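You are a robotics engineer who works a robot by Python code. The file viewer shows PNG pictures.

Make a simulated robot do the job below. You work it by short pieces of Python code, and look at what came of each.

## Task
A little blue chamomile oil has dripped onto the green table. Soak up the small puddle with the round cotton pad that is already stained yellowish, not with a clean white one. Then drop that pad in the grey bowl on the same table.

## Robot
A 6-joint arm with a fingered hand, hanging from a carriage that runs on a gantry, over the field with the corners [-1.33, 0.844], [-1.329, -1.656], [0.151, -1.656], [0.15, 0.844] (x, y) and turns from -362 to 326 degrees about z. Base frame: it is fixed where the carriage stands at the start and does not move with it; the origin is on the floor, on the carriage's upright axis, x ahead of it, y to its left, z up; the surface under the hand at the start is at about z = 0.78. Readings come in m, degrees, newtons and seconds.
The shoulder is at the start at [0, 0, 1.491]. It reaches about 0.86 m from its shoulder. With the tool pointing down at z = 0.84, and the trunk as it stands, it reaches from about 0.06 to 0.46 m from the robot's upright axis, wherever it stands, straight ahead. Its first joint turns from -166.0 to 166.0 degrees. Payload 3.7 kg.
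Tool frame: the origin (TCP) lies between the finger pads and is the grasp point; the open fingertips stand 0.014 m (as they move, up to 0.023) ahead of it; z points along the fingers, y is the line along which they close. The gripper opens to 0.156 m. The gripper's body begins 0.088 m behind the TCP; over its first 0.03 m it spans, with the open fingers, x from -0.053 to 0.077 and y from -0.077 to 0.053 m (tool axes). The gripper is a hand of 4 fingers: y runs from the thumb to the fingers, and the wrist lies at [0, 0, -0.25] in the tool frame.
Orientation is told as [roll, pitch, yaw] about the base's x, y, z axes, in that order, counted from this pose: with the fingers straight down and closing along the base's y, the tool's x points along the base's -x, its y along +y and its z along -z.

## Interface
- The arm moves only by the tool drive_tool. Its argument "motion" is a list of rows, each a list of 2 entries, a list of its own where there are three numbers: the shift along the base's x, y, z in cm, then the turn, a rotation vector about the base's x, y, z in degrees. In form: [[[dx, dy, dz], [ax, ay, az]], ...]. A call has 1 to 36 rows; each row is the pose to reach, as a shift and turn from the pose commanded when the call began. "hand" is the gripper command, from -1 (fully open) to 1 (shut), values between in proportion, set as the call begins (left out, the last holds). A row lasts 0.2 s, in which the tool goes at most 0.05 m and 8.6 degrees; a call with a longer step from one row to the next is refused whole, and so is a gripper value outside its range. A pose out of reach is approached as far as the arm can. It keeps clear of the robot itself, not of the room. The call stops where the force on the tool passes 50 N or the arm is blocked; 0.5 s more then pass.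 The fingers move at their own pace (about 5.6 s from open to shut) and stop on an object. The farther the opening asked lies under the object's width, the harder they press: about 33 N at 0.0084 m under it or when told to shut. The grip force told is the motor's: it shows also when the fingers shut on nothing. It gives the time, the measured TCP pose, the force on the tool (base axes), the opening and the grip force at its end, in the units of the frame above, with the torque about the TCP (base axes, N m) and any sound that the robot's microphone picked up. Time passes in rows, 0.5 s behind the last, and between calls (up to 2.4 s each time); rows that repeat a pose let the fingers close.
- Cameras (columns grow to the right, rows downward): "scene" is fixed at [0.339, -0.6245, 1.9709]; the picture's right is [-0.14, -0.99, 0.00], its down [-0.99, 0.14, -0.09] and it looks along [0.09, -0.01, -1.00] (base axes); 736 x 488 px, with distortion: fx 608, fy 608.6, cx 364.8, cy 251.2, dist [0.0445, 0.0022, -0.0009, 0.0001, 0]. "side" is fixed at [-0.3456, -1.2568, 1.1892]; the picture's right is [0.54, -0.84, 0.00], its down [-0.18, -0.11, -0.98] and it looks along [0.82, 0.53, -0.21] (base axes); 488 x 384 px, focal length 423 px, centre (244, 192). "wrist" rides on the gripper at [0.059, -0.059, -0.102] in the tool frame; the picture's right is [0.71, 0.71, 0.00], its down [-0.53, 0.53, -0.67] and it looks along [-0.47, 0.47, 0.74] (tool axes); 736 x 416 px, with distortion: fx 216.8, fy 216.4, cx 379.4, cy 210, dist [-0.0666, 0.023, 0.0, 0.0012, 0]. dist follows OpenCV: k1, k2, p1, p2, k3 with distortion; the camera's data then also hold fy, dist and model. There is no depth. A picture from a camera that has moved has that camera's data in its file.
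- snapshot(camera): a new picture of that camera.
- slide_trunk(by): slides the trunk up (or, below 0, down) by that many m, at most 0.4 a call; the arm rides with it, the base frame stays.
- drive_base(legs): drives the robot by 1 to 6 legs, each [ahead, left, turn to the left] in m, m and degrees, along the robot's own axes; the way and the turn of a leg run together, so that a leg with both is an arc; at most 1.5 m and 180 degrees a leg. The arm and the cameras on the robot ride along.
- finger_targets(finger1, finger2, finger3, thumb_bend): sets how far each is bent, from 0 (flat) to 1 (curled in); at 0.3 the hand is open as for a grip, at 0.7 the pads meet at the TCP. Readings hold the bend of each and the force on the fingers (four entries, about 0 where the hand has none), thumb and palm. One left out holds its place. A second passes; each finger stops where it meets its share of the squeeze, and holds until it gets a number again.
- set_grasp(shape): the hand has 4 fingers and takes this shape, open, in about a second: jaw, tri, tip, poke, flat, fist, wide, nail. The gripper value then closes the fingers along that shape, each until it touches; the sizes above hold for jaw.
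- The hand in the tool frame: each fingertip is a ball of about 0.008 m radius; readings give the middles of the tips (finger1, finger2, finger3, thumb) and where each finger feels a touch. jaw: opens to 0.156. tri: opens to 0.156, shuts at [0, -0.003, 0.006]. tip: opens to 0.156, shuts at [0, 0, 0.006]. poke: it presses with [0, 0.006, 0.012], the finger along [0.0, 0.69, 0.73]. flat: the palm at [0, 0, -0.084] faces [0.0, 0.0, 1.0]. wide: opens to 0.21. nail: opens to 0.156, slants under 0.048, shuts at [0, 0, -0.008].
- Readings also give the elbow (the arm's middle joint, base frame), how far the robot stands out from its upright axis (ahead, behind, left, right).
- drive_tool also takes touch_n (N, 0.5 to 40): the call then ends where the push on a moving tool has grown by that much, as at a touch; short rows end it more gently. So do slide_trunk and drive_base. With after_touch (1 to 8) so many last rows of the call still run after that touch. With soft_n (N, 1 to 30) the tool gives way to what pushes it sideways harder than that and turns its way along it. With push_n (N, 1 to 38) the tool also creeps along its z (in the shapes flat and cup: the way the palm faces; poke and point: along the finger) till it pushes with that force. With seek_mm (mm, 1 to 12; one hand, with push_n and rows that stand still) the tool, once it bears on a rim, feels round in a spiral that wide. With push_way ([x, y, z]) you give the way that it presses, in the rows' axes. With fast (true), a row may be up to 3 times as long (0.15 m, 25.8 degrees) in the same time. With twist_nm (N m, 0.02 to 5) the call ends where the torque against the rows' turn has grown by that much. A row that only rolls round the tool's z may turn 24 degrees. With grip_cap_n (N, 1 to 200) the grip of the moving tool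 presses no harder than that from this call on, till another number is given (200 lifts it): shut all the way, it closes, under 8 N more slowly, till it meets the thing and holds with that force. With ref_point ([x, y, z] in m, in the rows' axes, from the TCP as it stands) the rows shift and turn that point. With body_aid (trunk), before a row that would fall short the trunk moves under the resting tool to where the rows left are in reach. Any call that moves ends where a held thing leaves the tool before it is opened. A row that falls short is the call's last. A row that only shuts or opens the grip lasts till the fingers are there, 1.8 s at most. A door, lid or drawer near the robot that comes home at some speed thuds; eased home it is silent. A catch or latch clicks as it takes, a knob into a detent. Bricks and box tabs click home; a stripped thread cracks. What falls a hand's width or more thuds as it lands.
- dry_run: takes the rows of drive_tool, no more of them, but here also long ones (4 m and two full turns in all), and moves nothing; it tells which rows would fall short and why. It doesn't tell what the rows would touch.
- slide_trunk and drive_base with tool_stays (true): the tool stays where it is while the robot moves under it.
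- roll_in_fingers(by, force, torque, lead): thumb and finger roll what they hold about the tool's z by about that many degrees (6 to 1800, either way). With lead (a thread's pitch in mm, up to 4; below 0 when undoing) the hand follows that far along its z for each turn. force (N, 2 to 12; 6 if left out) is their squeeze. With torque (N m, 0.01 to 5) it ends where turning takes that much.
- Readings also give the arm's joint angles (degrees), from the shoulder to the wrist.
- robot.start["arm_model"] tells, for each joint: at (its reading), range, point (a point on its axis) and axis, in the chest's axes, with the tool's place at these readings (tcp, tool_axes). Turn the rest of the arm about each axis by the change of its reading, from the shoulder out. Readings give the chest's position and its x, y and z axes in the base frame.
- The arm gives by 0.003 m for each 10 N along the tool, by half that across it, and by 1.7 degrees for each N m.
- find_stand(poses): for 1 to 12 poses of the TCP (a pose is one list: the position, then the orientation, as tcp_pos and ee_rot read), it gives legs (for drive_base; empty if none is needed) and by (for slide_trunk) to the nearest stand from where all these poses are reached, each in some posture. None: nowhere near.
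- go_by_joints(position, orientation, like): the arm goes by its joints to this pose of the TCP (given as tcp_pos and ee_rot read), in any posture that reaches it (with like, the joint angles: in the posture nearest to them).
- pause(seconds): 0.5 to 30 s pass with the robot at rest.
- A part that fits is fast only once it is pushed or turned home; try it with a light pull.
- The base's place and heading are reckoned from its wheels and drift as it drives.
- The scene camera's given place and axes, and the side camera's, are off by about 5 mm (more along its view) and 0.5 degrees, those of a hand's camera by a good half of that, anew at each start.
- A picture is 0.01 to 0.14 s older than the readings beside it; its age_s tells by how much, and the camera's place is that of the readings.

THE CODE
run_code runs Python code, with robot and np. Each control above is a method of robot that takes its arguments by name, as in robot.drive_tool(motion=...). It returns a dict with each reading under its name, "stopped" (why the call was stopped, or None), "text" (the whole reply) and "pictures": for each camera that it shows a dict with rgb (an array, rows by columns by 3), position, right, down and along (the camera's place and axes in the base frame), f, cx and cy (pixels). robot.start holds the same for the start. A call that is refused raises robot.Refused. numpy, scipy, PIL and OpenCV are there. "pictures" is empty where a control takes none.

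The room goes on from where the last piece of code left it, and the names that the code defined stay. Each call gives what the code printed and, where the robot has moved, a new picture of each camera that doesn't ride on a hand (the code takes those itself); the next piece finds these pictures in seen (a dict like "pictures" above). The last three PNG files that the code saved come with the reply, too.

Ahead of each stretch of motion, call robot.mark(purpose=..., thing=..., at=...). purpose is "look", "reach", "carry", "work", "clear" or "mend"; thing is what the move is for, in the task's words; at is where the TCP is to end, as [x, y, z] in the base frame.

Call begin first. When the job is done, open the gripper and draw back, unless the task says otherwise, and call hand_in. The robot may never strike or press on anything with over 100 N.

Request:
begin()

```text
The code runs in /workdir/runs/start0.
clock: 0.0
tcp_pos: [0.1948, -0.3933, 1.033]
ee_rot: [0.0, 0.0, 0.0]
ft_force: [0.6, 0.5, -0.6]
ft_torque: [0.01, 0.02, 0.01]
gripper_width: 0.1558
finger_force: 0.2
shape: jaw
bend: [0.3, 0.3, 0.3, 0.3]
finger forces: [0.1, 0.0, 0.0, 0.0, 0.0, 0.1]
fingertips: [[0.0854, -0.0006, 0.006], [0.0001, 0.0858, 0.0063], [-0.0865, 0.0001, 0.0063], [-0.0003, -0.0862, 0.0063]]
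joint angles: [63.6, 26.6, 0.0, 88.4, -0.1, -115.0, -153.6]
elbow: [0.0837, -0.1611, 1.2044]
trunk travel left (down, up): [-0.557, 0.122]
robot x, y, heading: [-0.0015, -0.0019, -0.1]
stands out: [0.29, 0.094, 0.094, 0.488]
chest position: [0.0004, -0.0003, 1.4916]
chest axes: [[1.0, 0.0, 0.0], [0.0, 1.0, 0.0], [0.0, 0.0, 1.0]]
at 0 s; pictures: scene, side
```

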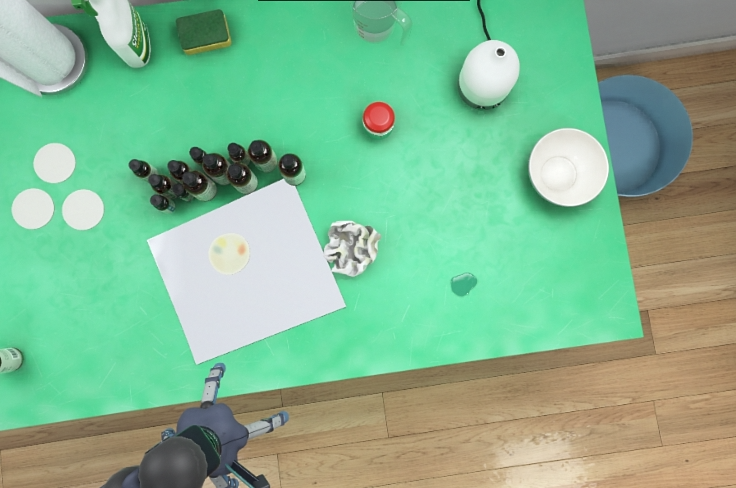

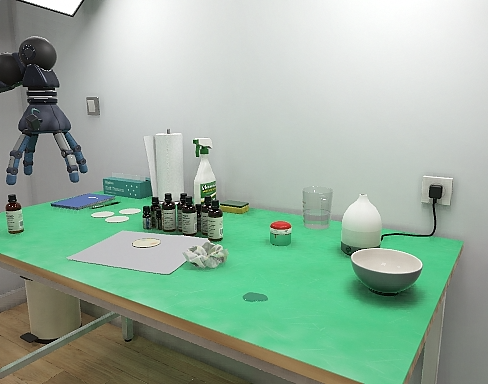

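```python
from PIL import Image
import cv2
print(robot.start.keys())
for k,v in robot.start.items():
    if k not in('pictures',): print(k,v)
P=robot.start['pictures']
for k,v in P.items():
    print(k,{a:b for a,b in v.items() if a!='rgb'})
def save(p,name,box=None,s=2):
    im=Image.fromarray(np.asarray(p['rgb']).astype(np.uint8))
    if box: im=im.crop(box)
    im=im.resize((int(im.width*s),int(im.height*s)),Image.BICUBIC); im.save(name)
save(P['scene'],'a.png',(130,120,400,380),4)
save(P['side'],'b.png',(50,180,300,320),5)
w=robot.snapshot(camera='wrist')
print(w.keys())
```

```text
dict_keys(['stopped', 'text', 'clock', 'tcp_pos', 'ee_rot', 'ft_force', 'ft_torque', 'gripper_width', 'finger_force', 'shape', 'bend', 'finger forces', 'fingertips', 'joint angles', 'elbow', 'trunk travel left (down, up)', 'robot x, y, heading', 'stands out', 'chest position', 'chest axes', 'pictures', 'arm_model'])
stopped None
text clock: 0.0
tcp_pos: [0.1948, -0.3933, 1.033]
ee_rot: [0.0, 0.0, 0.0]
ft_force: [0.6, 0.5, -0.6]
ft_torque: [0.01, 0.02, 0.01]
gripper_width: 0.1558
finger_force: 0.2
shape: jaw
bend: [0.3, 0.3, 0.3, 0.3]
finger forces: [0.1, 0.0, 0.0, 0.0, 0.0, 0.1]
fingertips: [[0.0854, -0.0006, 0.006], [0.0001, 0.0858, 0.0063], [-0.0865, 0.0001, 0.0063], [-0.0003, -0.0862, 0.0063]]
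joint angles: [63.6, 26.6, 0.0, 88.4, -0.1, -115.0, -153.6]
elbow: [0.0837, -0.1611, 1.2044]
trunk travel left (down, up): [-0.557, 0.122]
robot x, y, heading: [-0.0015, -0.0019, -0.1]
stands out: [0.29, 0.094, 0.094, 0.488]
chest position: [0.0004, -0.0003, 1.4916]
chest axes: [[1.0, 0.0, 0.0], [0.0, 1.0, 0.0], [0.0, 0.0, 1.0]]
clock 0.0
tcp_pos [0.1948, -0.3933, 1.033]
ee_rot [0.0, 0.0, 0.0]
ft_force [0.6, 0.5, -0.6]
ft_torque [0.01, 0.02, 0.01]
gripper_width 0.1558
finger_force 0.2
shape jaw
bend [0.3, 0.3, 0.3, 0.3]
finger forces [0.1, 0.0, 0.0, 0.0, 0.0, 0.1]
fingertips [[0.0854, -0.0006, 0.006], [0.0001, 0.0858, 0.0063], [-0.0865, 0.0001, 0.0063], [-0.0003, -0.0862, 0.0063]]
joint angles [63.6, 26.6, 0.0, 88.4, -0.1, -115.0, -153.6]
elbow [0.0837, -0.1611, 1.2044]
trunk travel left (down, up) [-0.557, 0.122]
robot x, y, heading [-0.0015, -0.0019, -0.1]
stands out [0.29, 0.094, 0.094, 0.488]
chest position [0.0004, -0.0003, 1.4916]
chest axes [[1.0, 0.0, 0.0], [0.0, 1.0, 0.0], [0.0, 0.0, 1.0]]
arm_model {'at': [63.63, 26.63, 0.0, 88.4, -0.08, -115.03, -153.56], 'range': [[-164.0, 164.0], [-66.0, 124.0], [0.0, 0.0], [2.0, 147.0], [-84.0, 84.0], [-115.0, 115.0], [-172.0, 172.0]], 'point': [[0.0, 0.0, 0.0984], [0.0, 0.0, 0.0], [0.0203, -0.0409, -0.091], [0.0815, -0.1644, -0.2876], [0.1655, -0.334, -0.238], [0.1951, -0.3933, -0.2071], [0.195, -0.3933, -0.2771]], 'axis': [[0.0, 0.0, -1.0], [-0.896, -0.4441, 0.0], [0.0, 0.0, 0.0], [-0.896, -0.4441, 0.0], [0.1879, -0.3791, -0.9061], [-0.8954, -0.4452, 0.0006], [-0.0005, -0.0003, -1.0]], 'slides': [False, False, False, False, False, False, False], 'tcp': [0.1949, -0.3934, -0.4574], 'tool_axes': [[-1.0, 0.0, 0.0005], [0.0, 1.0, -0.0003], [-0.0005, -0.0003, -1.0]]}
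scene {'position': array([ 0.339 , -0.6245,  1.9709]), 'right': array([-0.1447, -0.9895,  0.    ]), 'down': array([-0.9852,  0.1441, -0.093 ]), 'along': array([ 0.092 , -0.0135, -0.9957]), 'f': 608.0, 'cx': 364.8, 'cy': 251.2, 'fy': 608.6, 'dist': array([ 0.0445,  0.0022, -0.0009,  0.0001,  0.    ]), 'model': 'radial', 'age_s': 0.083}
wrist {'position': array([ 0.1374, -0.4504,  1.1347]), 'right': array([-7.068e-01,  7.074e-01,  3.000e-04]), 'down': array([0.5267, 0.5259, 0.6678]), 'along': array([ 0.4723,  0.4721, -0.7443]), 'f': 216.8, 'cx': 379.4, 'cy': 210.0, 'fy': 216.4, 'dist': array([-0.0666,  0.023 ,  0.    ,  0.0012,  0.    ]), 'model': 'radial', 'age_s': 0.027}
side {'position': array([-0.3456, -1.2568,  1.1892]), 'right': array([ 0.5425, -0.8401,  0.    ]), 'down': array([-0.1765, -0.114 , -0.9777]), 'along': array([ 0.8213,  0.5303, -0.2102]), 'f': 422.7, 'cx': 244.0, 'cy': 192.0, 'age_s': 0.077}
dict_keys(['stopped', 'text', 'taken', 'pictures'])
at 0 s; pictures: a.png, b.png
```

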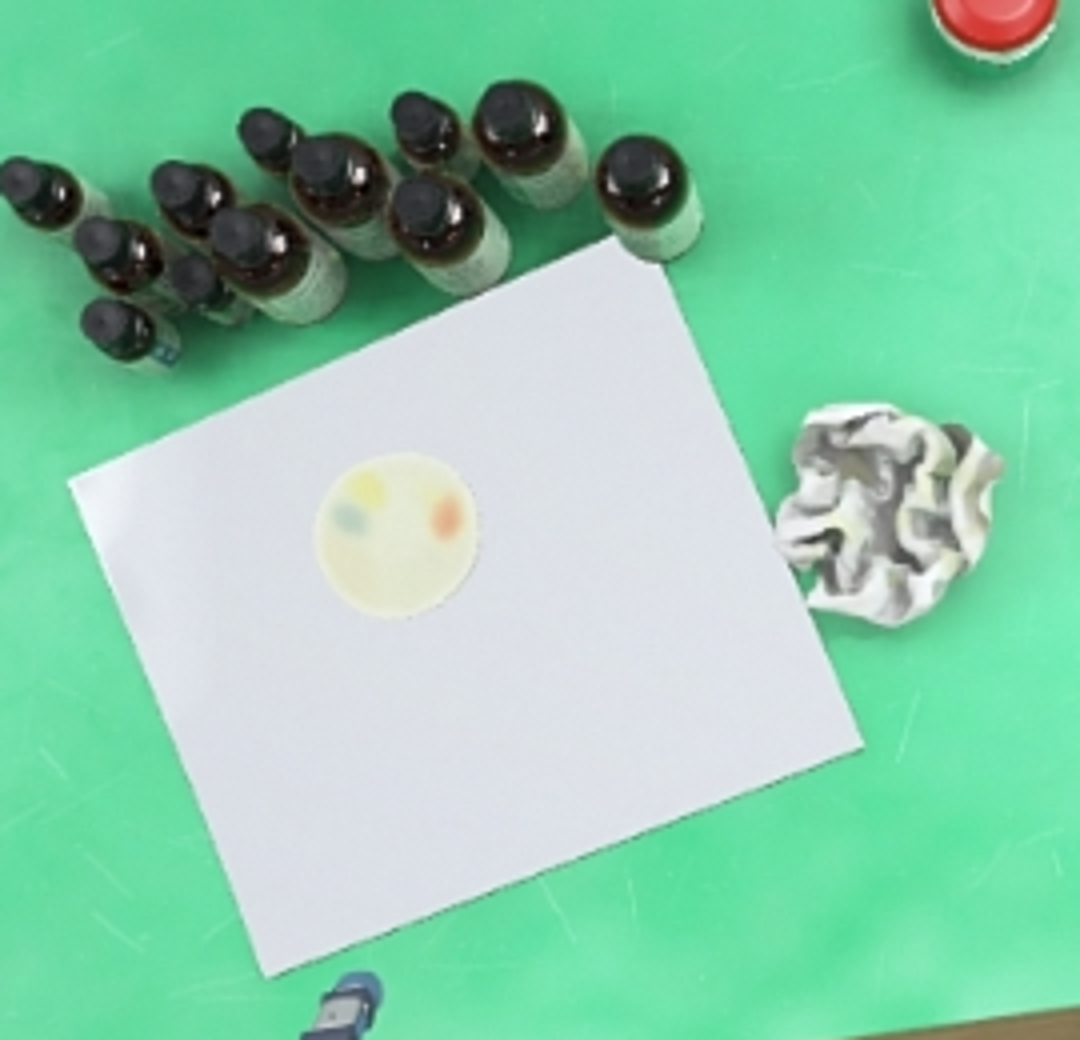

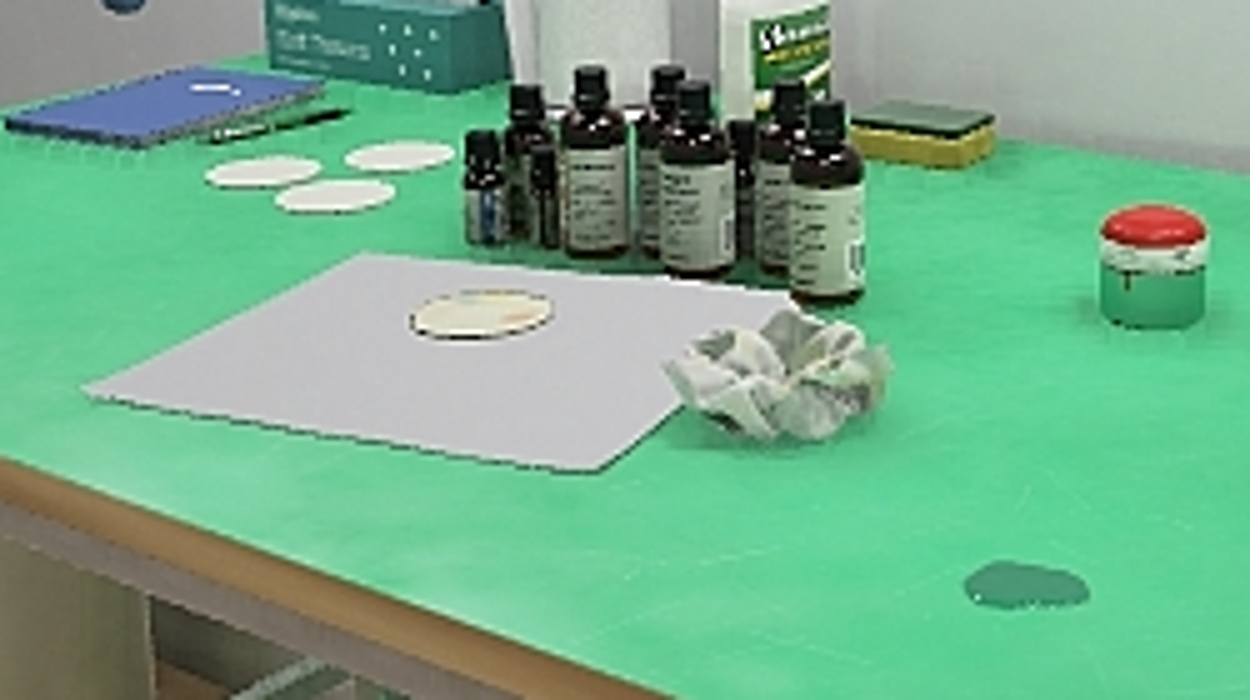

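```python
def ray(p,u,v):
    K=np.array([[p['f'],0,p['cx']],[0,p.get('fy',p['f']),p['cy']],[0,0,1.]])
    d=np.array(p.get('dist',np.zeros(5)),float)
    x,y=cv2.undistortPoints(np.array([[[u,v]]],float),K,d)[0,0]
    r=x*np.array(p['right'])+y*np.array(p['down'])+np.array(p['along'])
    return np.array(p['position']),r/np.linalg.norm(r)
def onz(p,u,v,z):
    o,r=ray(p,u,v); return o+r*(z-o[2])/r[2]
def proj(p,X):
    X=np.atleast_2d(X)-np.array(p['position'])
    c=np.stack([X@p['right'],X@p['down'],X@p['along']],1)
    K=np.array([[p['f'],0,p['cx']],[0,p.get('fy',p['f']),p['cy']],[0,0,1.]])
    return cv2.projectPoints(c,np.zeros(3),np.zeros(3),K,np.array(p.get('dist',np.zeros(5)),float))[0][:,0]
def tri(*obs):
    A=np.zeros((3,3));b=np.zeros(3);R=[ray(*o) for o in obs]
    for o,r in R:
        M=np.eye(3)-np.outer(r,r);A+=M;b+=M@o
    X=np.linalg.solve(A,b)
    return X.round(4),[round(float(np.linalg.norm(np.cross(X-o,r))),4) for o,r in R]
S,D,W=P['scene'],P['side'],w['pictures']['wrist']
def sa(x,y): return (S,130+x/4-.5,120+y/4-.5)
def sb(x,y): return (D,50+x/5-.5,180+y/5-.5)
print('pad',tri(sa(396,535),sb(481,314)))
print('c1',tri(sa(267,977),sb(82,392)))
print('c2',tri(sa(864,745),sb(598,470)))
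print('c3',tri(sa(68,483),sb(362,254)))
print('puddle',tri((S,463.5,283.5),sb(1026,586)))
print('bowl',tri((S,568,167),(D,386,260)))
save(W,'c.png',None,2)
save(S,'a.png',(420,110,640,330),5)
save(D,'b.png',(220,220,440,330),5)
```

```text
pad (array([ 0.484 , -0.378 ,  0.7869]), [0.0017, 0.0017])
c1 (array([ 0.2824, -0.2908,  0.7858]), [0.0018, 0.0018])
c2 (array([ 0.3509, -0.5904,  0.7863]), [0.003, 0.003])
c3 (array([ 0.5322, -0.2229,  0.7846]), [0.0012, 0.0012])
puddle (array([ 0.3601, -0.8243,  0.7843]), [0.0032, 0.0032])
bowl (array([ 0.5454, -1.0421,  0.8508]), [0.0051, 0.0051])
at 0 s; pictures: c.png, a.png, b.png
```

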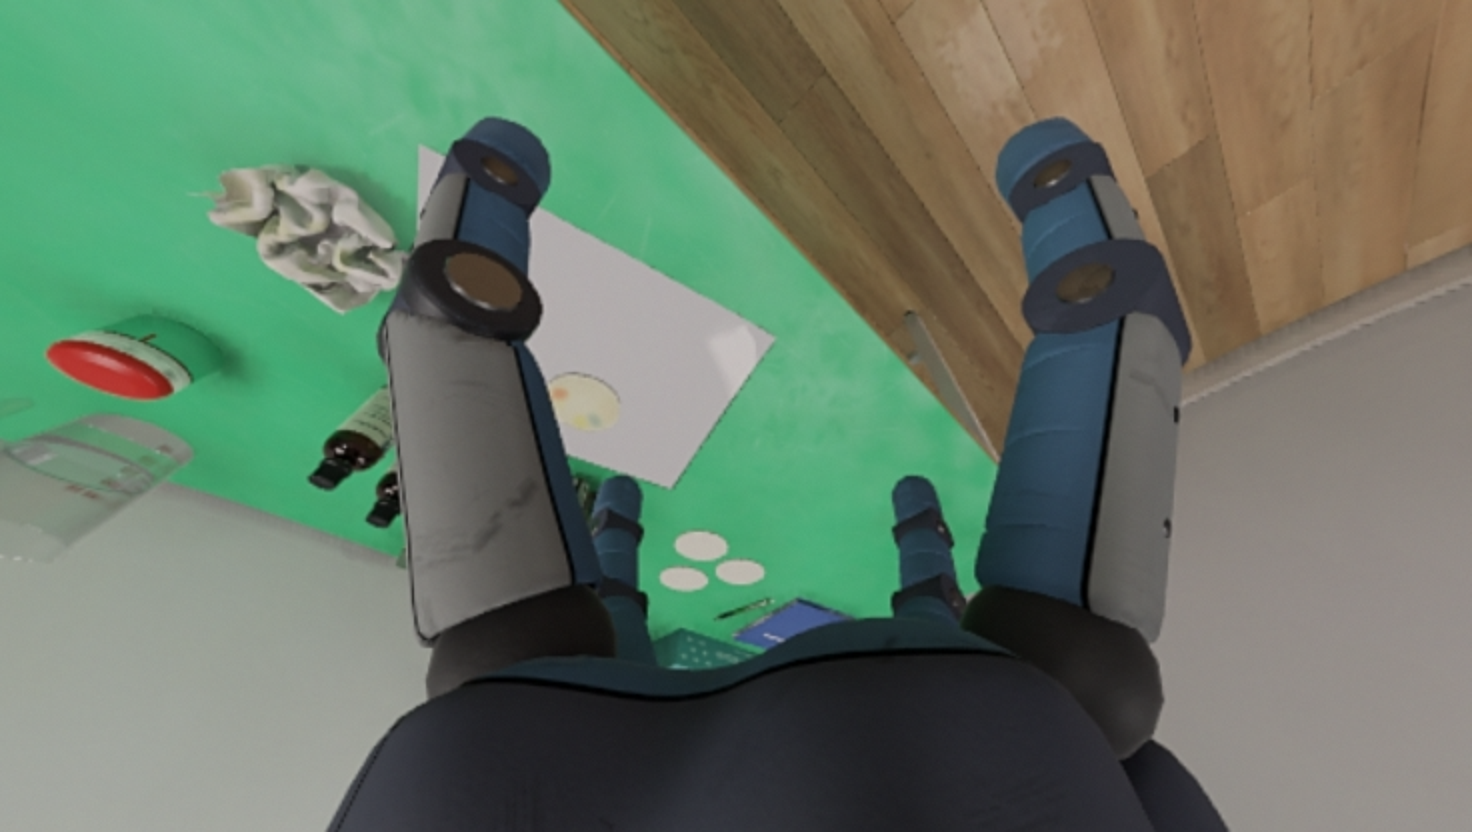

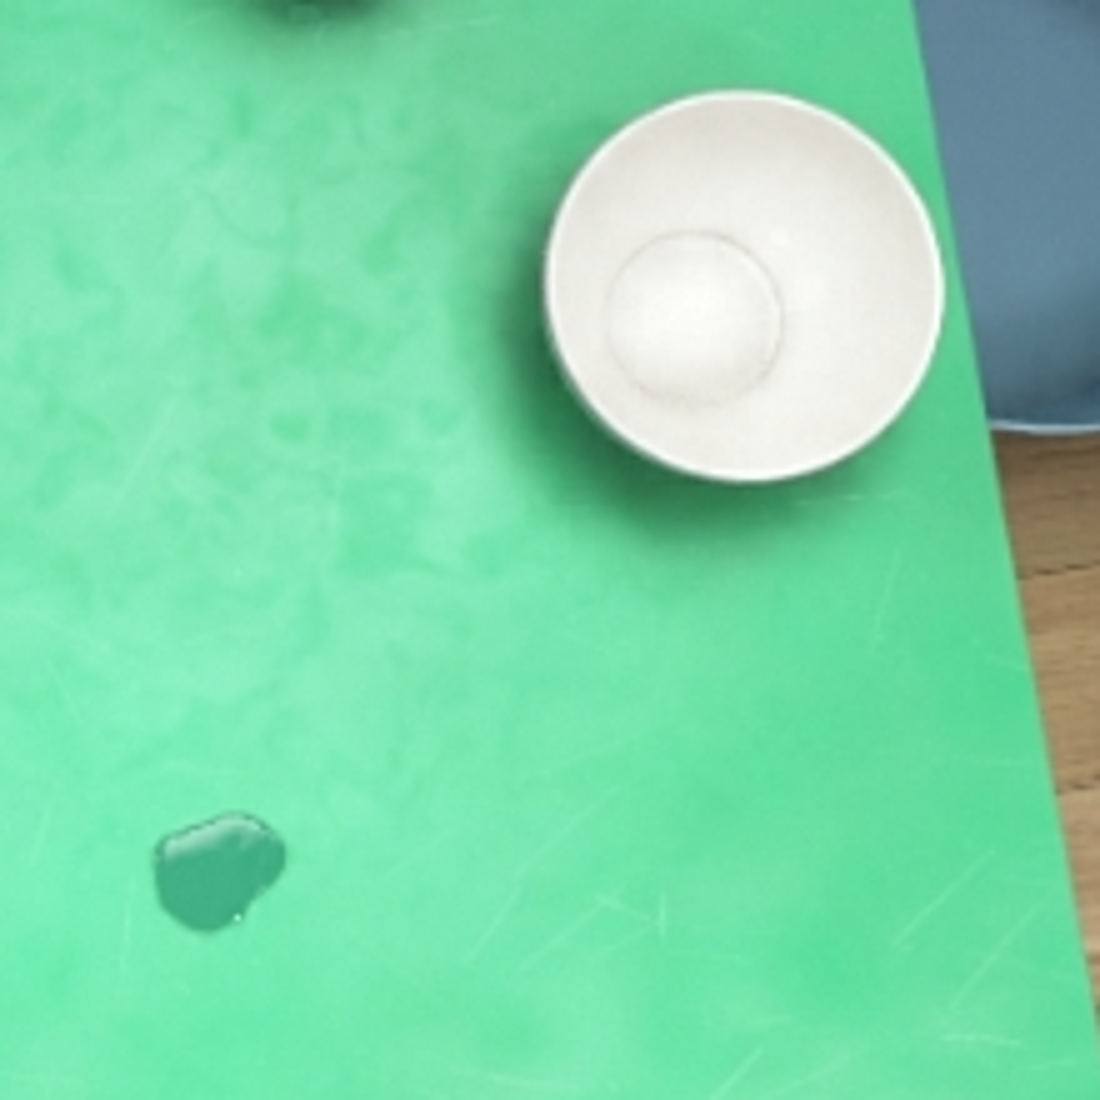

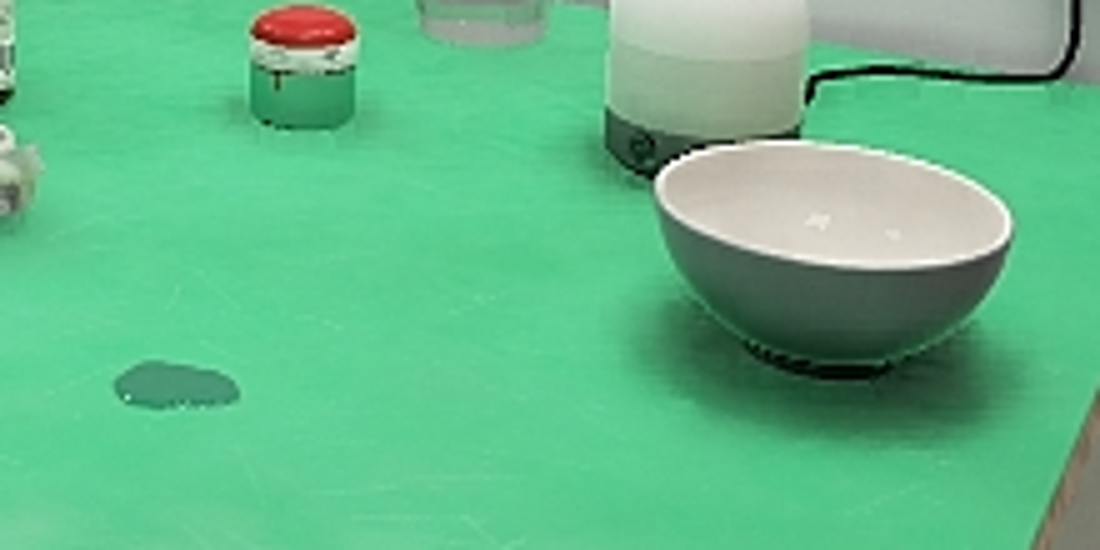

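```python
def show(r,keys=('stopped','clock','tcp_pos','ee_rot','ft_force','ft_torque','gripper_width','finger_force','bend','finger forces','fingertips','joint angles','robot x, y, heading','trunk travel left (down, up)')):
    for k in keys:
        if k in r: print(k,r[k])
poses=[[0.484,-0.378,0.80,0,0,0],[0.484,-0.378,0.90,0,0,0],[0.36,-0.824,0.80,0,0,0],[0.36,-0.824,0.90,0,0,0],[0.545,-1.042,0.93,0,0,0],[0.545,-1.042,0.87,0,0,0]]
print(robot.find_stand(poses=poses))
print(robot.find_stand(poses=poses[:4]))
print(robot.find_stand(poses=poses[:2]))
print(robot.find_stand(poses=poses[2:]))
for n,(x,y) in dict(b1=(300,322),b2=(470,295),b3=(160,372),b4=(660,262),b5=(235,325)).items():
    print(n,onz(*sa(x,y),0.785).round(3))
print('cap',tri(sa(235,237),sb(592,68)),tri(sa(422,203),sb(693,83)),tri(sa(635,165),sb(827,102)))
for (x,y) in [(314,535),(479,535),(396,452),(396,618)]:
    print(onz(*sa(x,y),0.787).round(4))
print(tri(sa(267,977),(W,775/2-.5,339/2-.5)),tri(sa(68,483),(W,672/2-.5,488/2-.5)),tri(sa(864,745),(W,419/2-.5,144/2-.5)))
print(onz(W,583/2-.5,402/2-.5,0.785))
save(W,'c.png',(240,140,400,260),8)
```

```text
{'stopped': None, 'text': 'legs: None\nby: None', 'legs': None, 'by': None, 'pictures': {}}
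{'stopped': None, 'text': 'legs: [[0.1473, -0.525, 0.0]]\nby: -0.1', 'legs': [[0.1473, -0.525, 0.0]], 'by': -0.1, 'pictures': {}}
{'stopped': None, 'text': 'legs: [[0.1473, -0.225, 0.0]]\nby: -0.1', 'legs': [[0.1473, -0.225, 0.0]], 'by': -0.1, 'pictures': {}}
{'stopped': None, 'text': 'legs: [[0.1473, -0.9, 0.0]]\nby: 0.0', 'legs': [[0.1473, -0.9, 0.0]], 'by': 0.0, 'pictures': {}}
b1 [ 0.594 -0.343  0.785]
b2 [ 0.596 -0.427  0.785]
b3 [ 0.579 -0.273  0.785]
b4 [ 0.599 -0.522  0.785]
b5 [ 0.597 -0.312  0.785]
cap (array([ 0.6117, -0.3507,  0.907 ]), [0.0031, 0.0031]) (array([ 0.6142, -0.433 ,  0.9069]), [0.0015, 0.0015]) (array([ 0.6186, -0.5296,  0.9063]), [0.0027, 0.0027])
[ 0.4886 -0.3375  0.787 ]
[ 0.477  -0.4168  0.787 ]
[ 0.5233 -0.3819  0.787 ]
[ 0.4427 -0.3718  0.787 ]
(array([ 0.2805, -0.2869,  0.7759]), [0.0, 0.0]) (array([ 0.5335, -0.2177,  0.7712]), [0.0001, 0.0001]) (array([ 0.3482, -0.5889,  0.778 ]), [0.0012, 0.0012])
[ 0.47200902 -0.37960676  0.785     ]
at 0 s; pictures: scene, side, c.png
```

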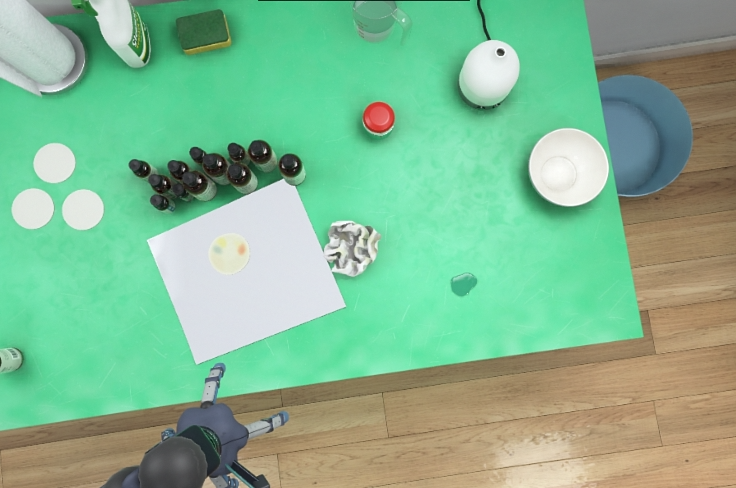

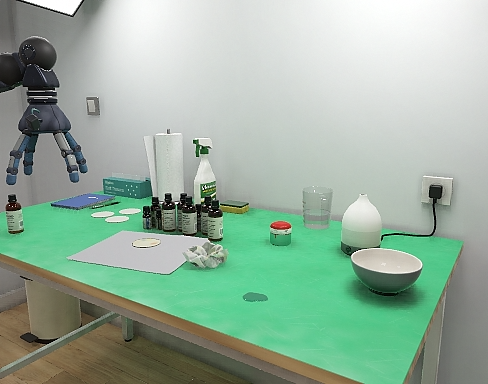

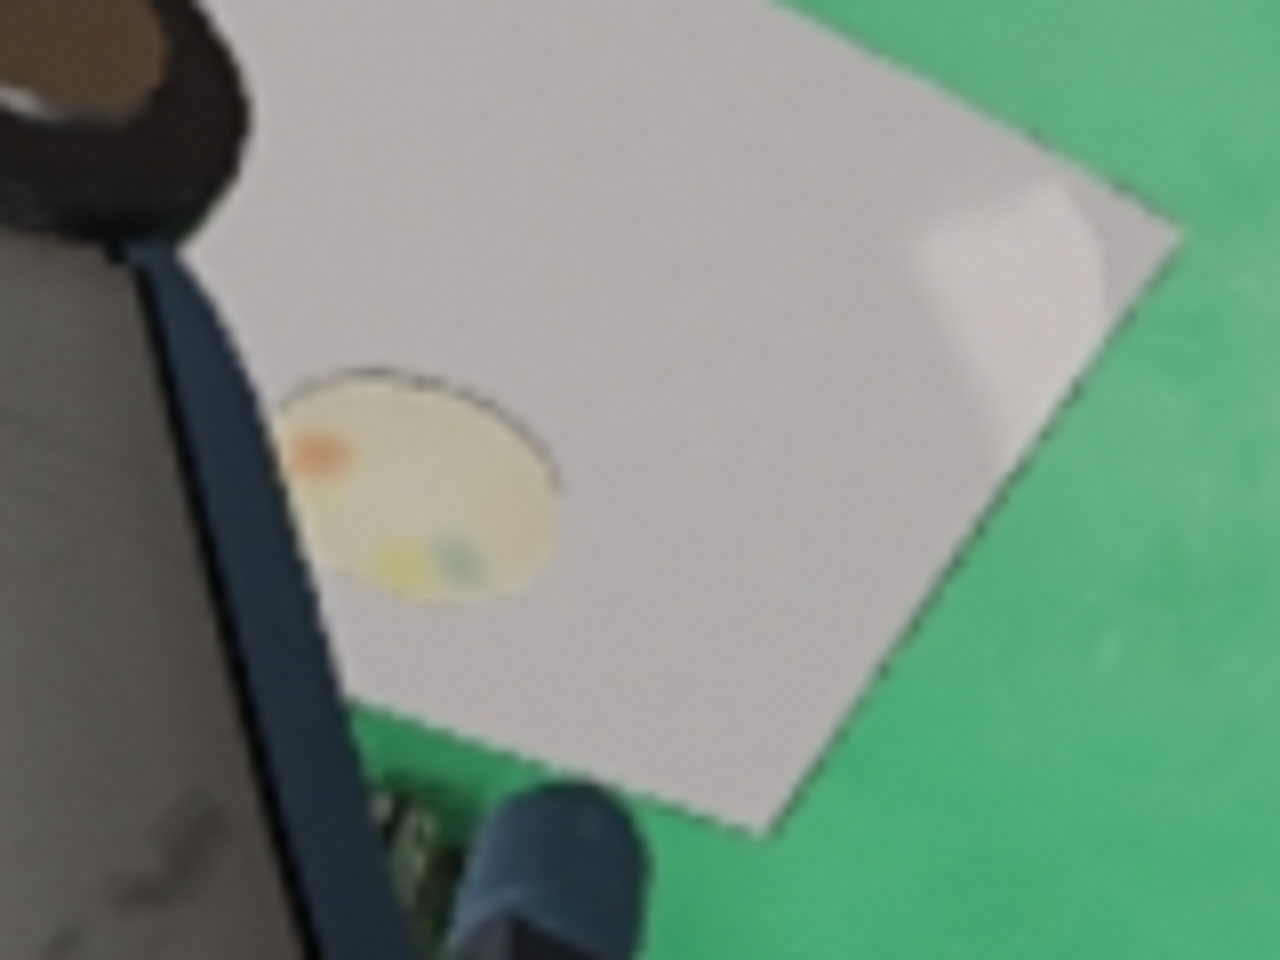

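```python
robot.mark(purpose='reach',thing='stained cotton pad',at=[0.484,-0.378,0.797])
r=robot.set_grasp(shape='tip'); show(r,('stopped','fingertips','bend','gripper_width'))
def Rz(d):
    a=np.radians(d);return np.array([[np.cos(a),-np.sin(a)],[np.sin(a),np.cos(a)]])
th=75
base=np.array([0.46,-0.378])-Rz(th)@np.array(r['tcp_pos'][:2])
leg=Rz(-th/2)@base/(np.sin(np.radians(th/2))/np.radians(th/2))
print(base,leg)
r=robot.drive_base(legs=[[float(leg[0]),float(leg[1]),th]]); show(r)
W1=robot.snapshot(camera='wrist')['pictures']['wrist']; save(W1,'c.png',None,2)
```

```text
stopped None
fingertips [[0.1124, 0.0001, -0.0093], [0.0001, 0.0858, 0.0063], [-0.1117, 0.0005, -0.0091], [-0.0003, -0.0862, 0.0063]]
bend [0.07, 0.3, 0.07, 0.21]
gripper_width 0.1559
[ 0.02968342 -0.46436882] [-0.27860994 -0.41551532]
stopped None
clock 4.6
tcp_pos [0.4595, -0.3548, 1.0338]
ee_rot [-0.1, 0.0, 77.2]
ft_force [0.1, -1.3, 0.5]
ft_torque [0.01, -0.02, -0.03]
gripper_width 0.1557
finger_force 0.1
bend [0.02, 0.3, 0.02, 0.3]
finger forces [0.0, 0.1, 0.0, 0.0, 0.0, 0.0]
fingertips [[0.1155, 0.0003, -0.0112], [0.0001, 0.0858, 0.0063], [-0.1149, 0.0, -0.0104], [-0.0003, -0.0862, 0.0063]]
joint angles [63.6, 26.6, 0.0, 88.4, -0.1, -115.0, -153.5]
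robot x, y, heading [0.0326, -0.4555, 77.2]
trunk travel left (down, up) [-0.557, 0.122]
at 5 s; pictures: scene, side, c.png
```

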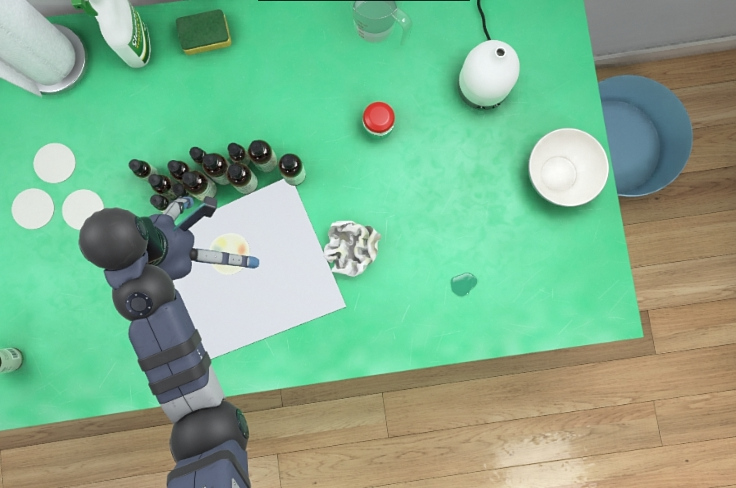

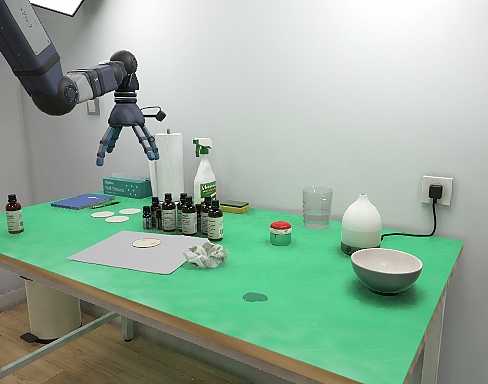

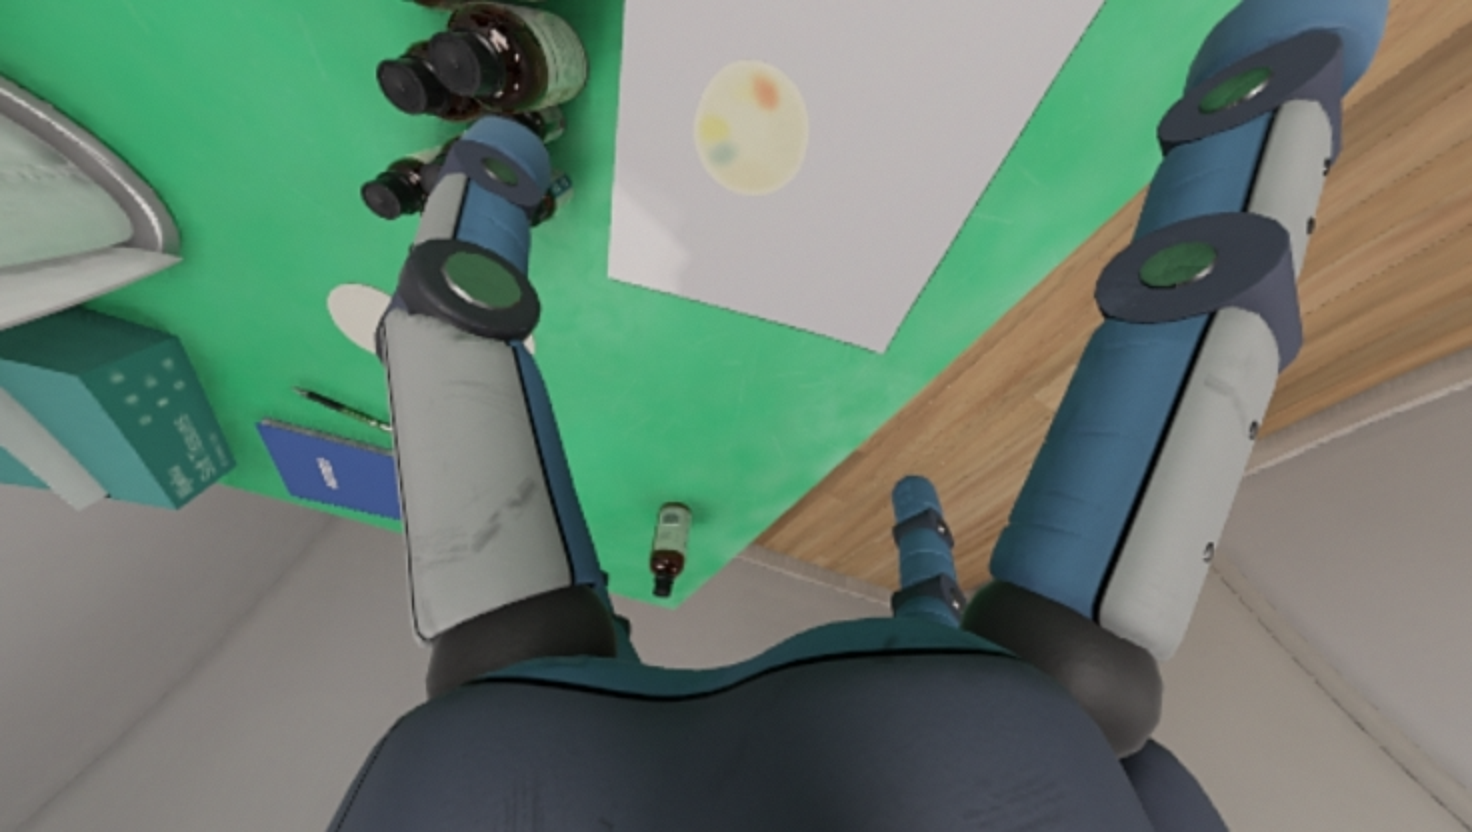

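```python
print(W1['position'])
for z in (0.775,0.78,0.785):
    e=np.array([onz(W1,x/2-.5,y/2-.5,z) for x,y in [(694,128),(809,126),(749,59),(754,196)]])
    print(z,e.mean(0).round(4),np.linalg.norm(e[0]-e[1]),np.linalg.norm(e[2]-e[3]))
print(tri((seen['scene'],210,207),(seen['side'],160.5,115.5)))
print('bottle',onz(W1,587/2,65/2,0.78),'cap',onz(W1,452/2,62/2,0.902),onz(W1,476/2,66/2,0.902),'small',onz(W1,573/2,186/2,0.78))
print(tri((W1,884/2-.5,353/2-.5),(W,775/2-.5,339/2-.5)),tri((W1,608/2-.5,277/2-.5),(W,672/2-.5,488/2-.5)))
save(seen['scene'],'a.png',(70,140,300,330),5)
save(seen['side'],'b.png',(70,40,250,260),5)
```

```text
[ 0.5037 -0.4249  1.1357]
0.775 [ 0.4843 -0.3833  0.775 ] 0.08128295620734112 0.08438547144634596
0.78 [ 0.4846 -0.3839  0.78  ] 0.0801562171415337 0.0832157255155677
0.785 [ 0.4849 -0.3845  0.785 ] 0.07902947807572637 0.08204597958478942
(array([ 0.5056, -0.4371,  1.1513]), [0.0013, 0.0013])
bottle [ 0.59420356 -0.35871494  0.78      ] cap [ 0.61307927 -0.35210335  0.902     ] [ 0.60406318 -0.35610744  0.902     ] small [ 0.57973404 -0.2820449   0.78      ]
(array([ 0.2785, -0.2922,  0.7805]), [0.0029, 0.0029]) (array([ 0.5334, -0.2195,  0.7706]), [0.0018, 0.0018])
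at 5 s; pictures: a.png, b.png
```

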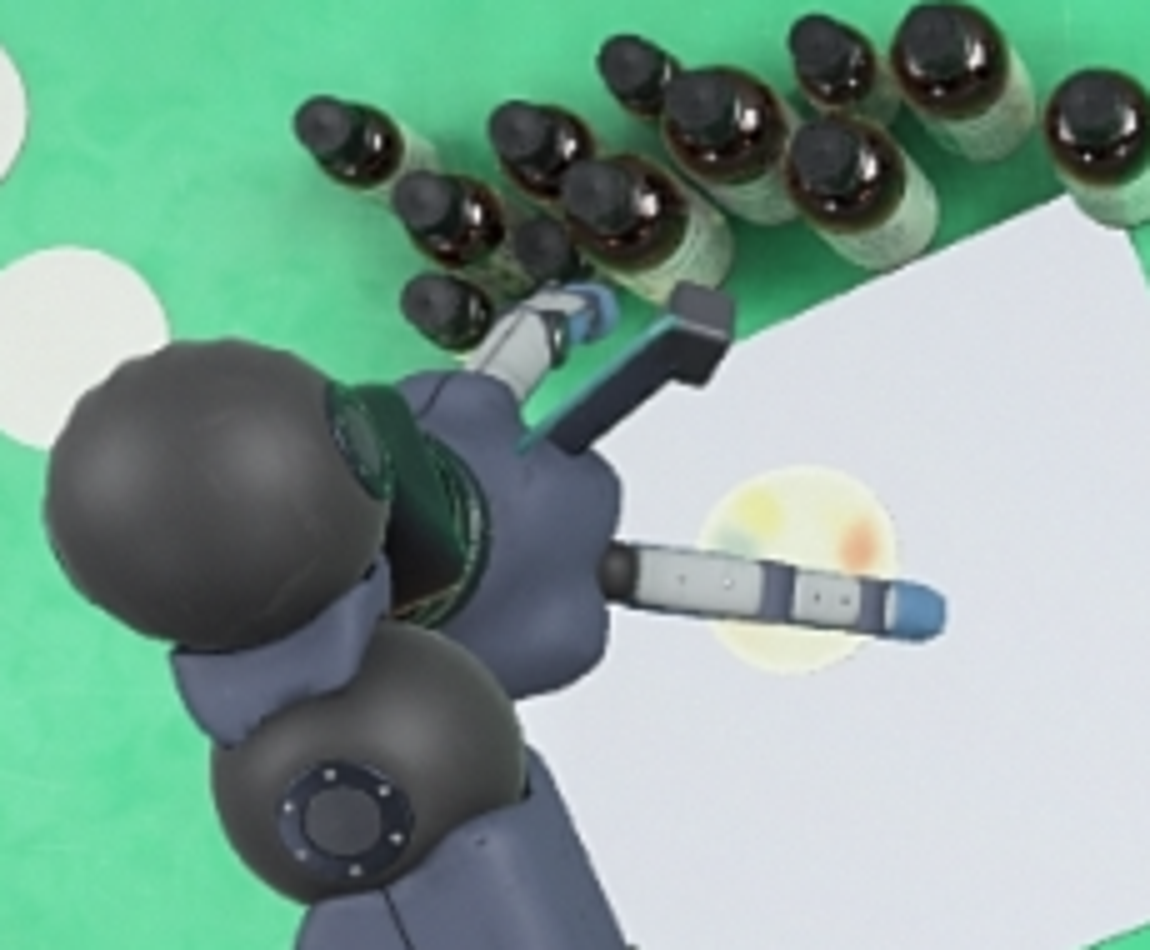

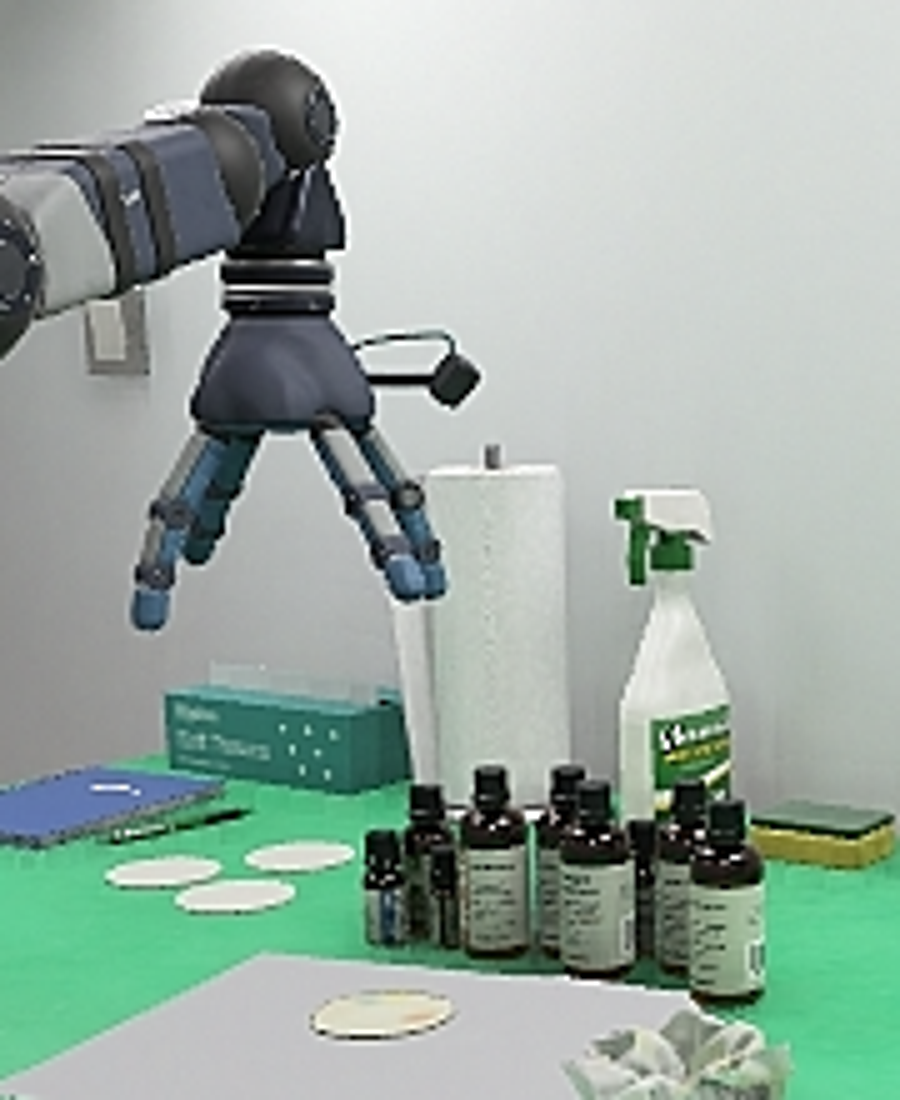

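```python
from scipy.spatial.transform import Rotation as Rot
def ease(t): return t*t*(3-2*t)
def line(d,n,rot=(0,0,0)):
    return [[(np.array(d)*100*ease((i+1)/n)).tolist(),(np.array(rot,float)*ease((i+1)/n)).tolist()] for i in range(n)]
def hv(wd): return 1-2*wd/0.156
r=robot.slide_trunk(by=-0.13); show(r,('stopped','tcp_pos'))
tgt=np.array([0.4845,-0.383,0.822])
rows=line(tgt-np.array(r['tcp_pos']),18)
print(robot.dry_run(motion=rows+[[((tgt-np.array(r['tcp_pos']))*100+[0,0,-4]).tolist(),[0,0,0]]])['text'])
r=robot.drive_tool(motion=rows,hand=hv(0.038)); show(r)
W2=robot.snapshot(camera='wrist')['pictures']['wrist']; save(W2,'c.png',None,2)
```

```text
stopped None
tcp_pos [0.46, -0.3561, 0.9025]
every row is in reach
fingertips at the last pose, as now bent (base frame): [[0.458, -0.494, 0.794], [0.4, -0.363, 0.777], [0.509, -0.27, 0.794], [0.568, -0.401, 0.777]]
stopped None
clock 12.8
tcp_pos [0.4833, -0.3819, 0.8221]
ee_rot [-0.1, 0.0, 77.2]
ft_force [0.2, 0.0, -0.7]
ft_torque [0.0, -0.02, -0.03]
gripper_width 0.0381
finger_force 0.0
bend [0.01, 0.6, 0.01, 0.6]
finger forces [0.1, 0.0, 0.1, 0.0, 0.1, 0.0]
fingertips [[0.1155, 0.0003, -0.0112], [-0.0001, 0.027, 0.0062], [-0.1149, 0.0, -0.0104], [-0.0002, -0.0269, 0.0057]]
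joint angles [67.7, 27.8, 0.0, 68.9, -0.2, -96.7, -157.5]
robot x, y, heading [0.0326, -0.4557, 77.2]
trunk travel left (down, up) [-0.427, 0.252]
at 13 s; pictures: scene, side, c.png
```

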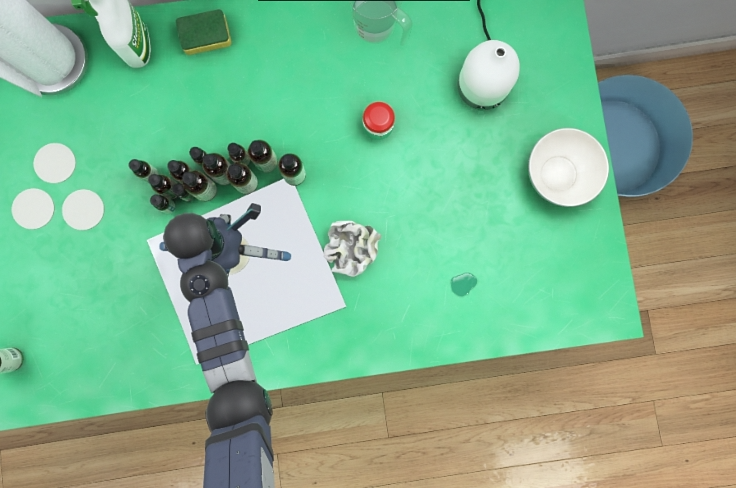

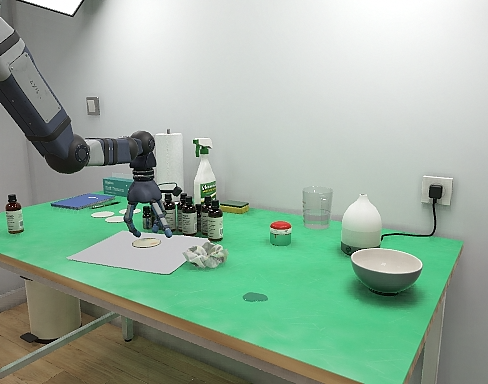

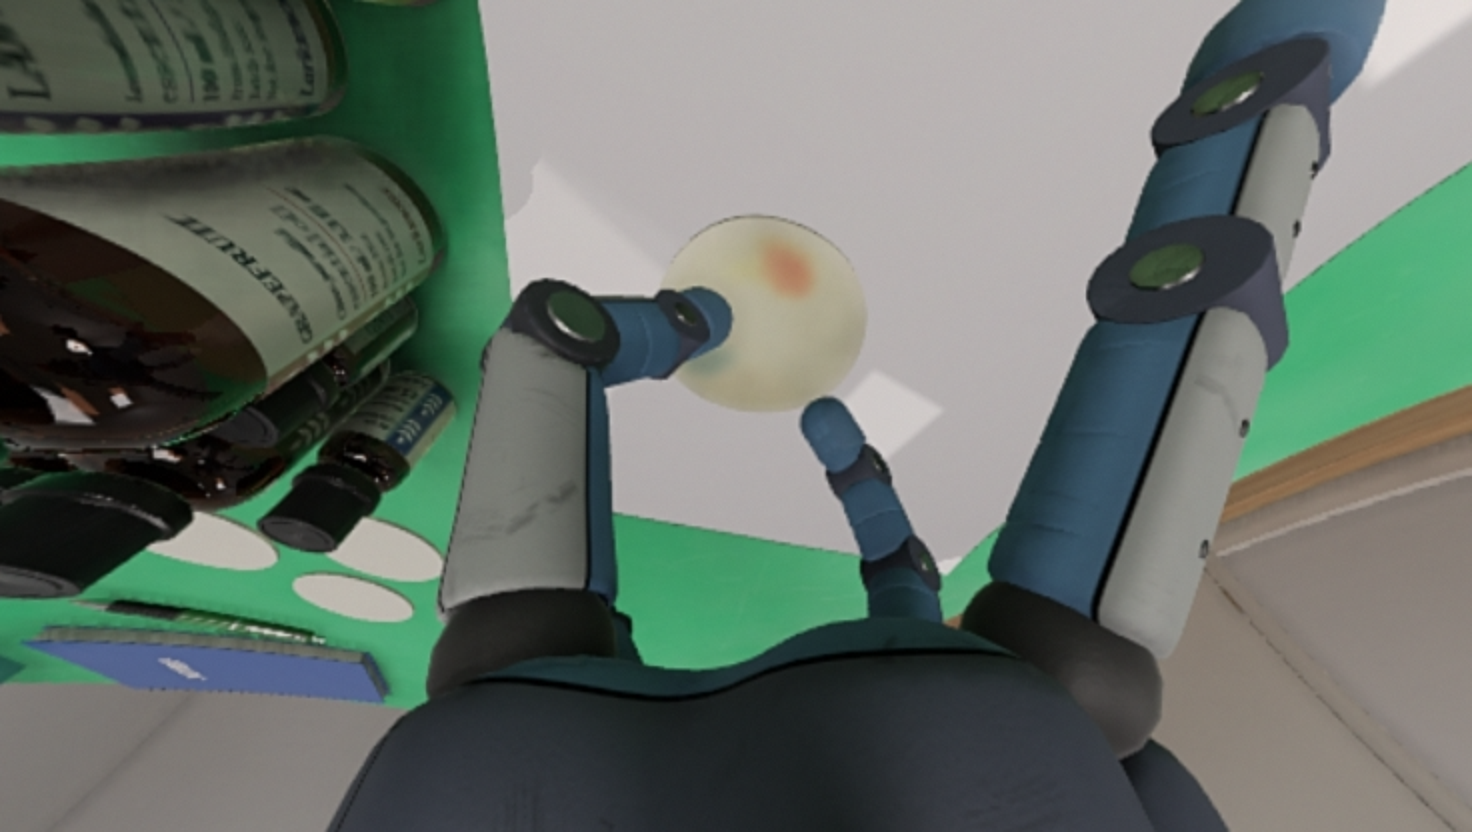

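```python
def circ(Q):
    A=np.c_[2*Q[:,:2],np.ones(len(Q))];s=np.linalg.lstsq(A,(Q[:,:2]**2).sum(1),rcond=None)[0]
    return s[:2].round(4),np.sqrt(s[2]+s[0]**2+s[1]**2).round(4)
print(tri((W1,766/2-.5,93/2-.5),(W2,787/2-.5,272/2-.5)))
for z in (0.775,0.78,0.785):
    print(z,circ(np.array([onz(W2,x/2-.5,y/2-.5,z) for x,y in [(757,215),(867,317),(766,412),(662,285),(680,379),(692,238),(835,248),(840,382)]])))
save(W2,'c.png',(300,90,460,230),7)
```

```text
(array([ 0.4879, -0.4072,  0.7807]), [0.0003, 0.0003])
0.775 (array([ 0.4819, -0.3806]), np.float64(0.0414))
0.78 (array([ 0.4835, -0.383 ]), np.float64(0.04))
0.785 (array([ 0.4851, -0.3855]), np.float64(0.0386))
at 13 s; pictures: c.png
```

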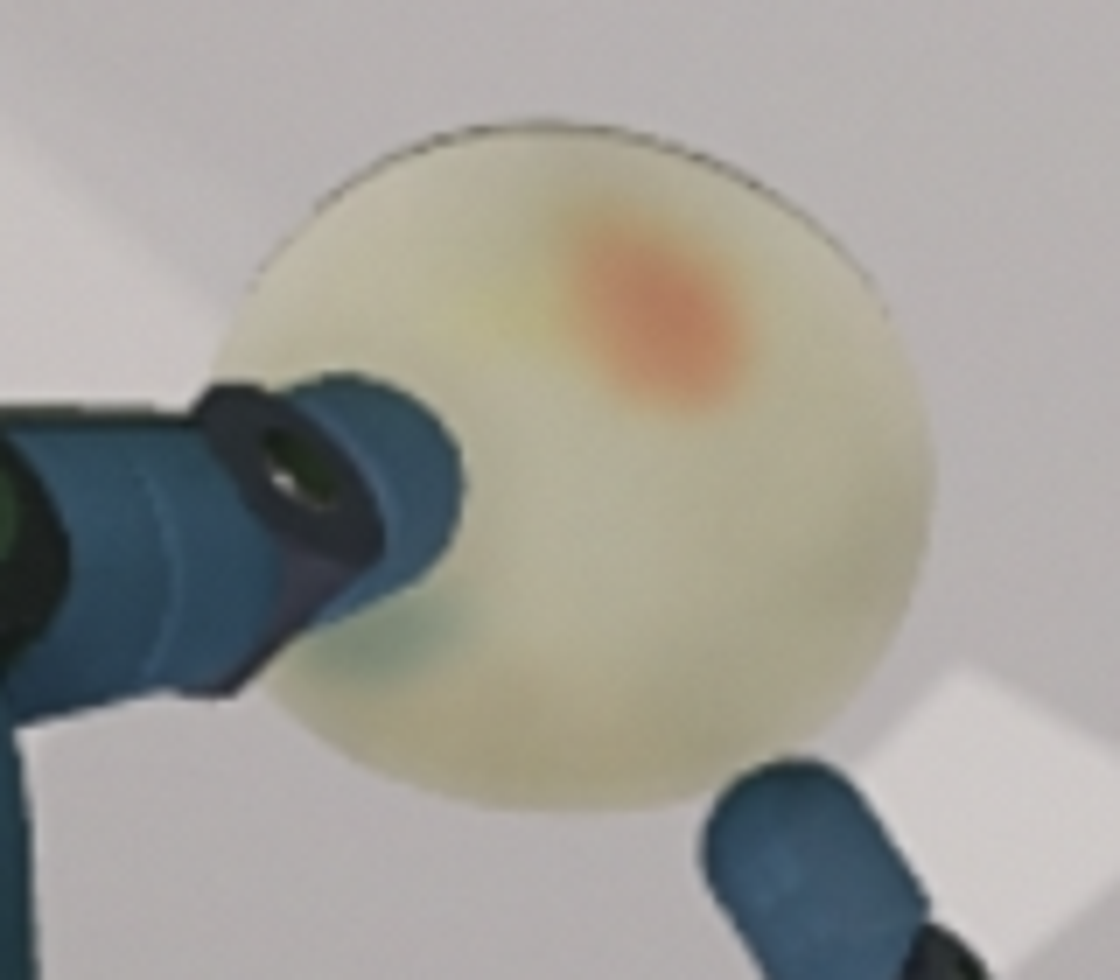

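```python
robot.mark(purpose='reach',thing='stained cotton pad',at=[0.4837,-0.383,0.794])
zs=[-0.5,-1.0,-1.5,-2.0,-2.25,-2.45,-2.6,-2.75,-2.9,-3.05,-3.2,-3.35,-3.5]
rows=[[[0,-0.1*min(1,(i+1)/4),z],[0,0,0]] for i,z in enumerate(zs)]
r=robot.drive_tool(motion=rows,touch_n=2.5); print(r['text'])
W3=robot.snapshot(camera='wrist')['pictures']['wrist']; save(W3,'c.png',(280,100,480,260),6)
```

```text
clock: 15.2
tcp_pos: [0.4848, -0.3832, 0.797]
ee_rot: [-0.2, 0.1, 77.2]
ft_force: [0.0, 0.3, 1.7]
ft_torque: [-0.01, -0.04, -0.01]
gripper_width: 0.0386
finger_force: 0.1
shape: tip
bend: [0.01, 0.6, 0.01, 0.6]
finger forces: [0.1, 0.0, 0.0, 0.0, 0.0, 0.0]
fingertips: [[0.1155, 0.0003, -0.0112], [-0.0001, 0.027, 0.0062], [-0.1149, 0.0, -0.0104], [-0.0002, -0.0269, 0.0057]]
joint angles: [69.5, 28.5, 0.0, 62.1, -10.9, -90.6, -148.6]
elbow: [0.2263, -0.4306, 1.077]
joints allow a turn about the tool's z of: [350.0, -40.0]
trunk travel left (down, up): [-0.428, 0.251]
robot x, y, heading: [0.0326, -0.4557, 77.2]
stands out: [0.299, 0.094, 0.094, 0.507]
chest position: [0.0332, -0.4576, 1.3616]
chest axes: [[0.2213, 0.9752, 0.0], [-0.9752, 0.2213, -0.0001], [-0.0001, 0.0, 1.0]]
stopped in row 10: the force on the tool changed by as much as was asked; the commanded pose now lies on the row's line, as far along as the tool got
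at 15 s; pictures: scene, side, c.png
```

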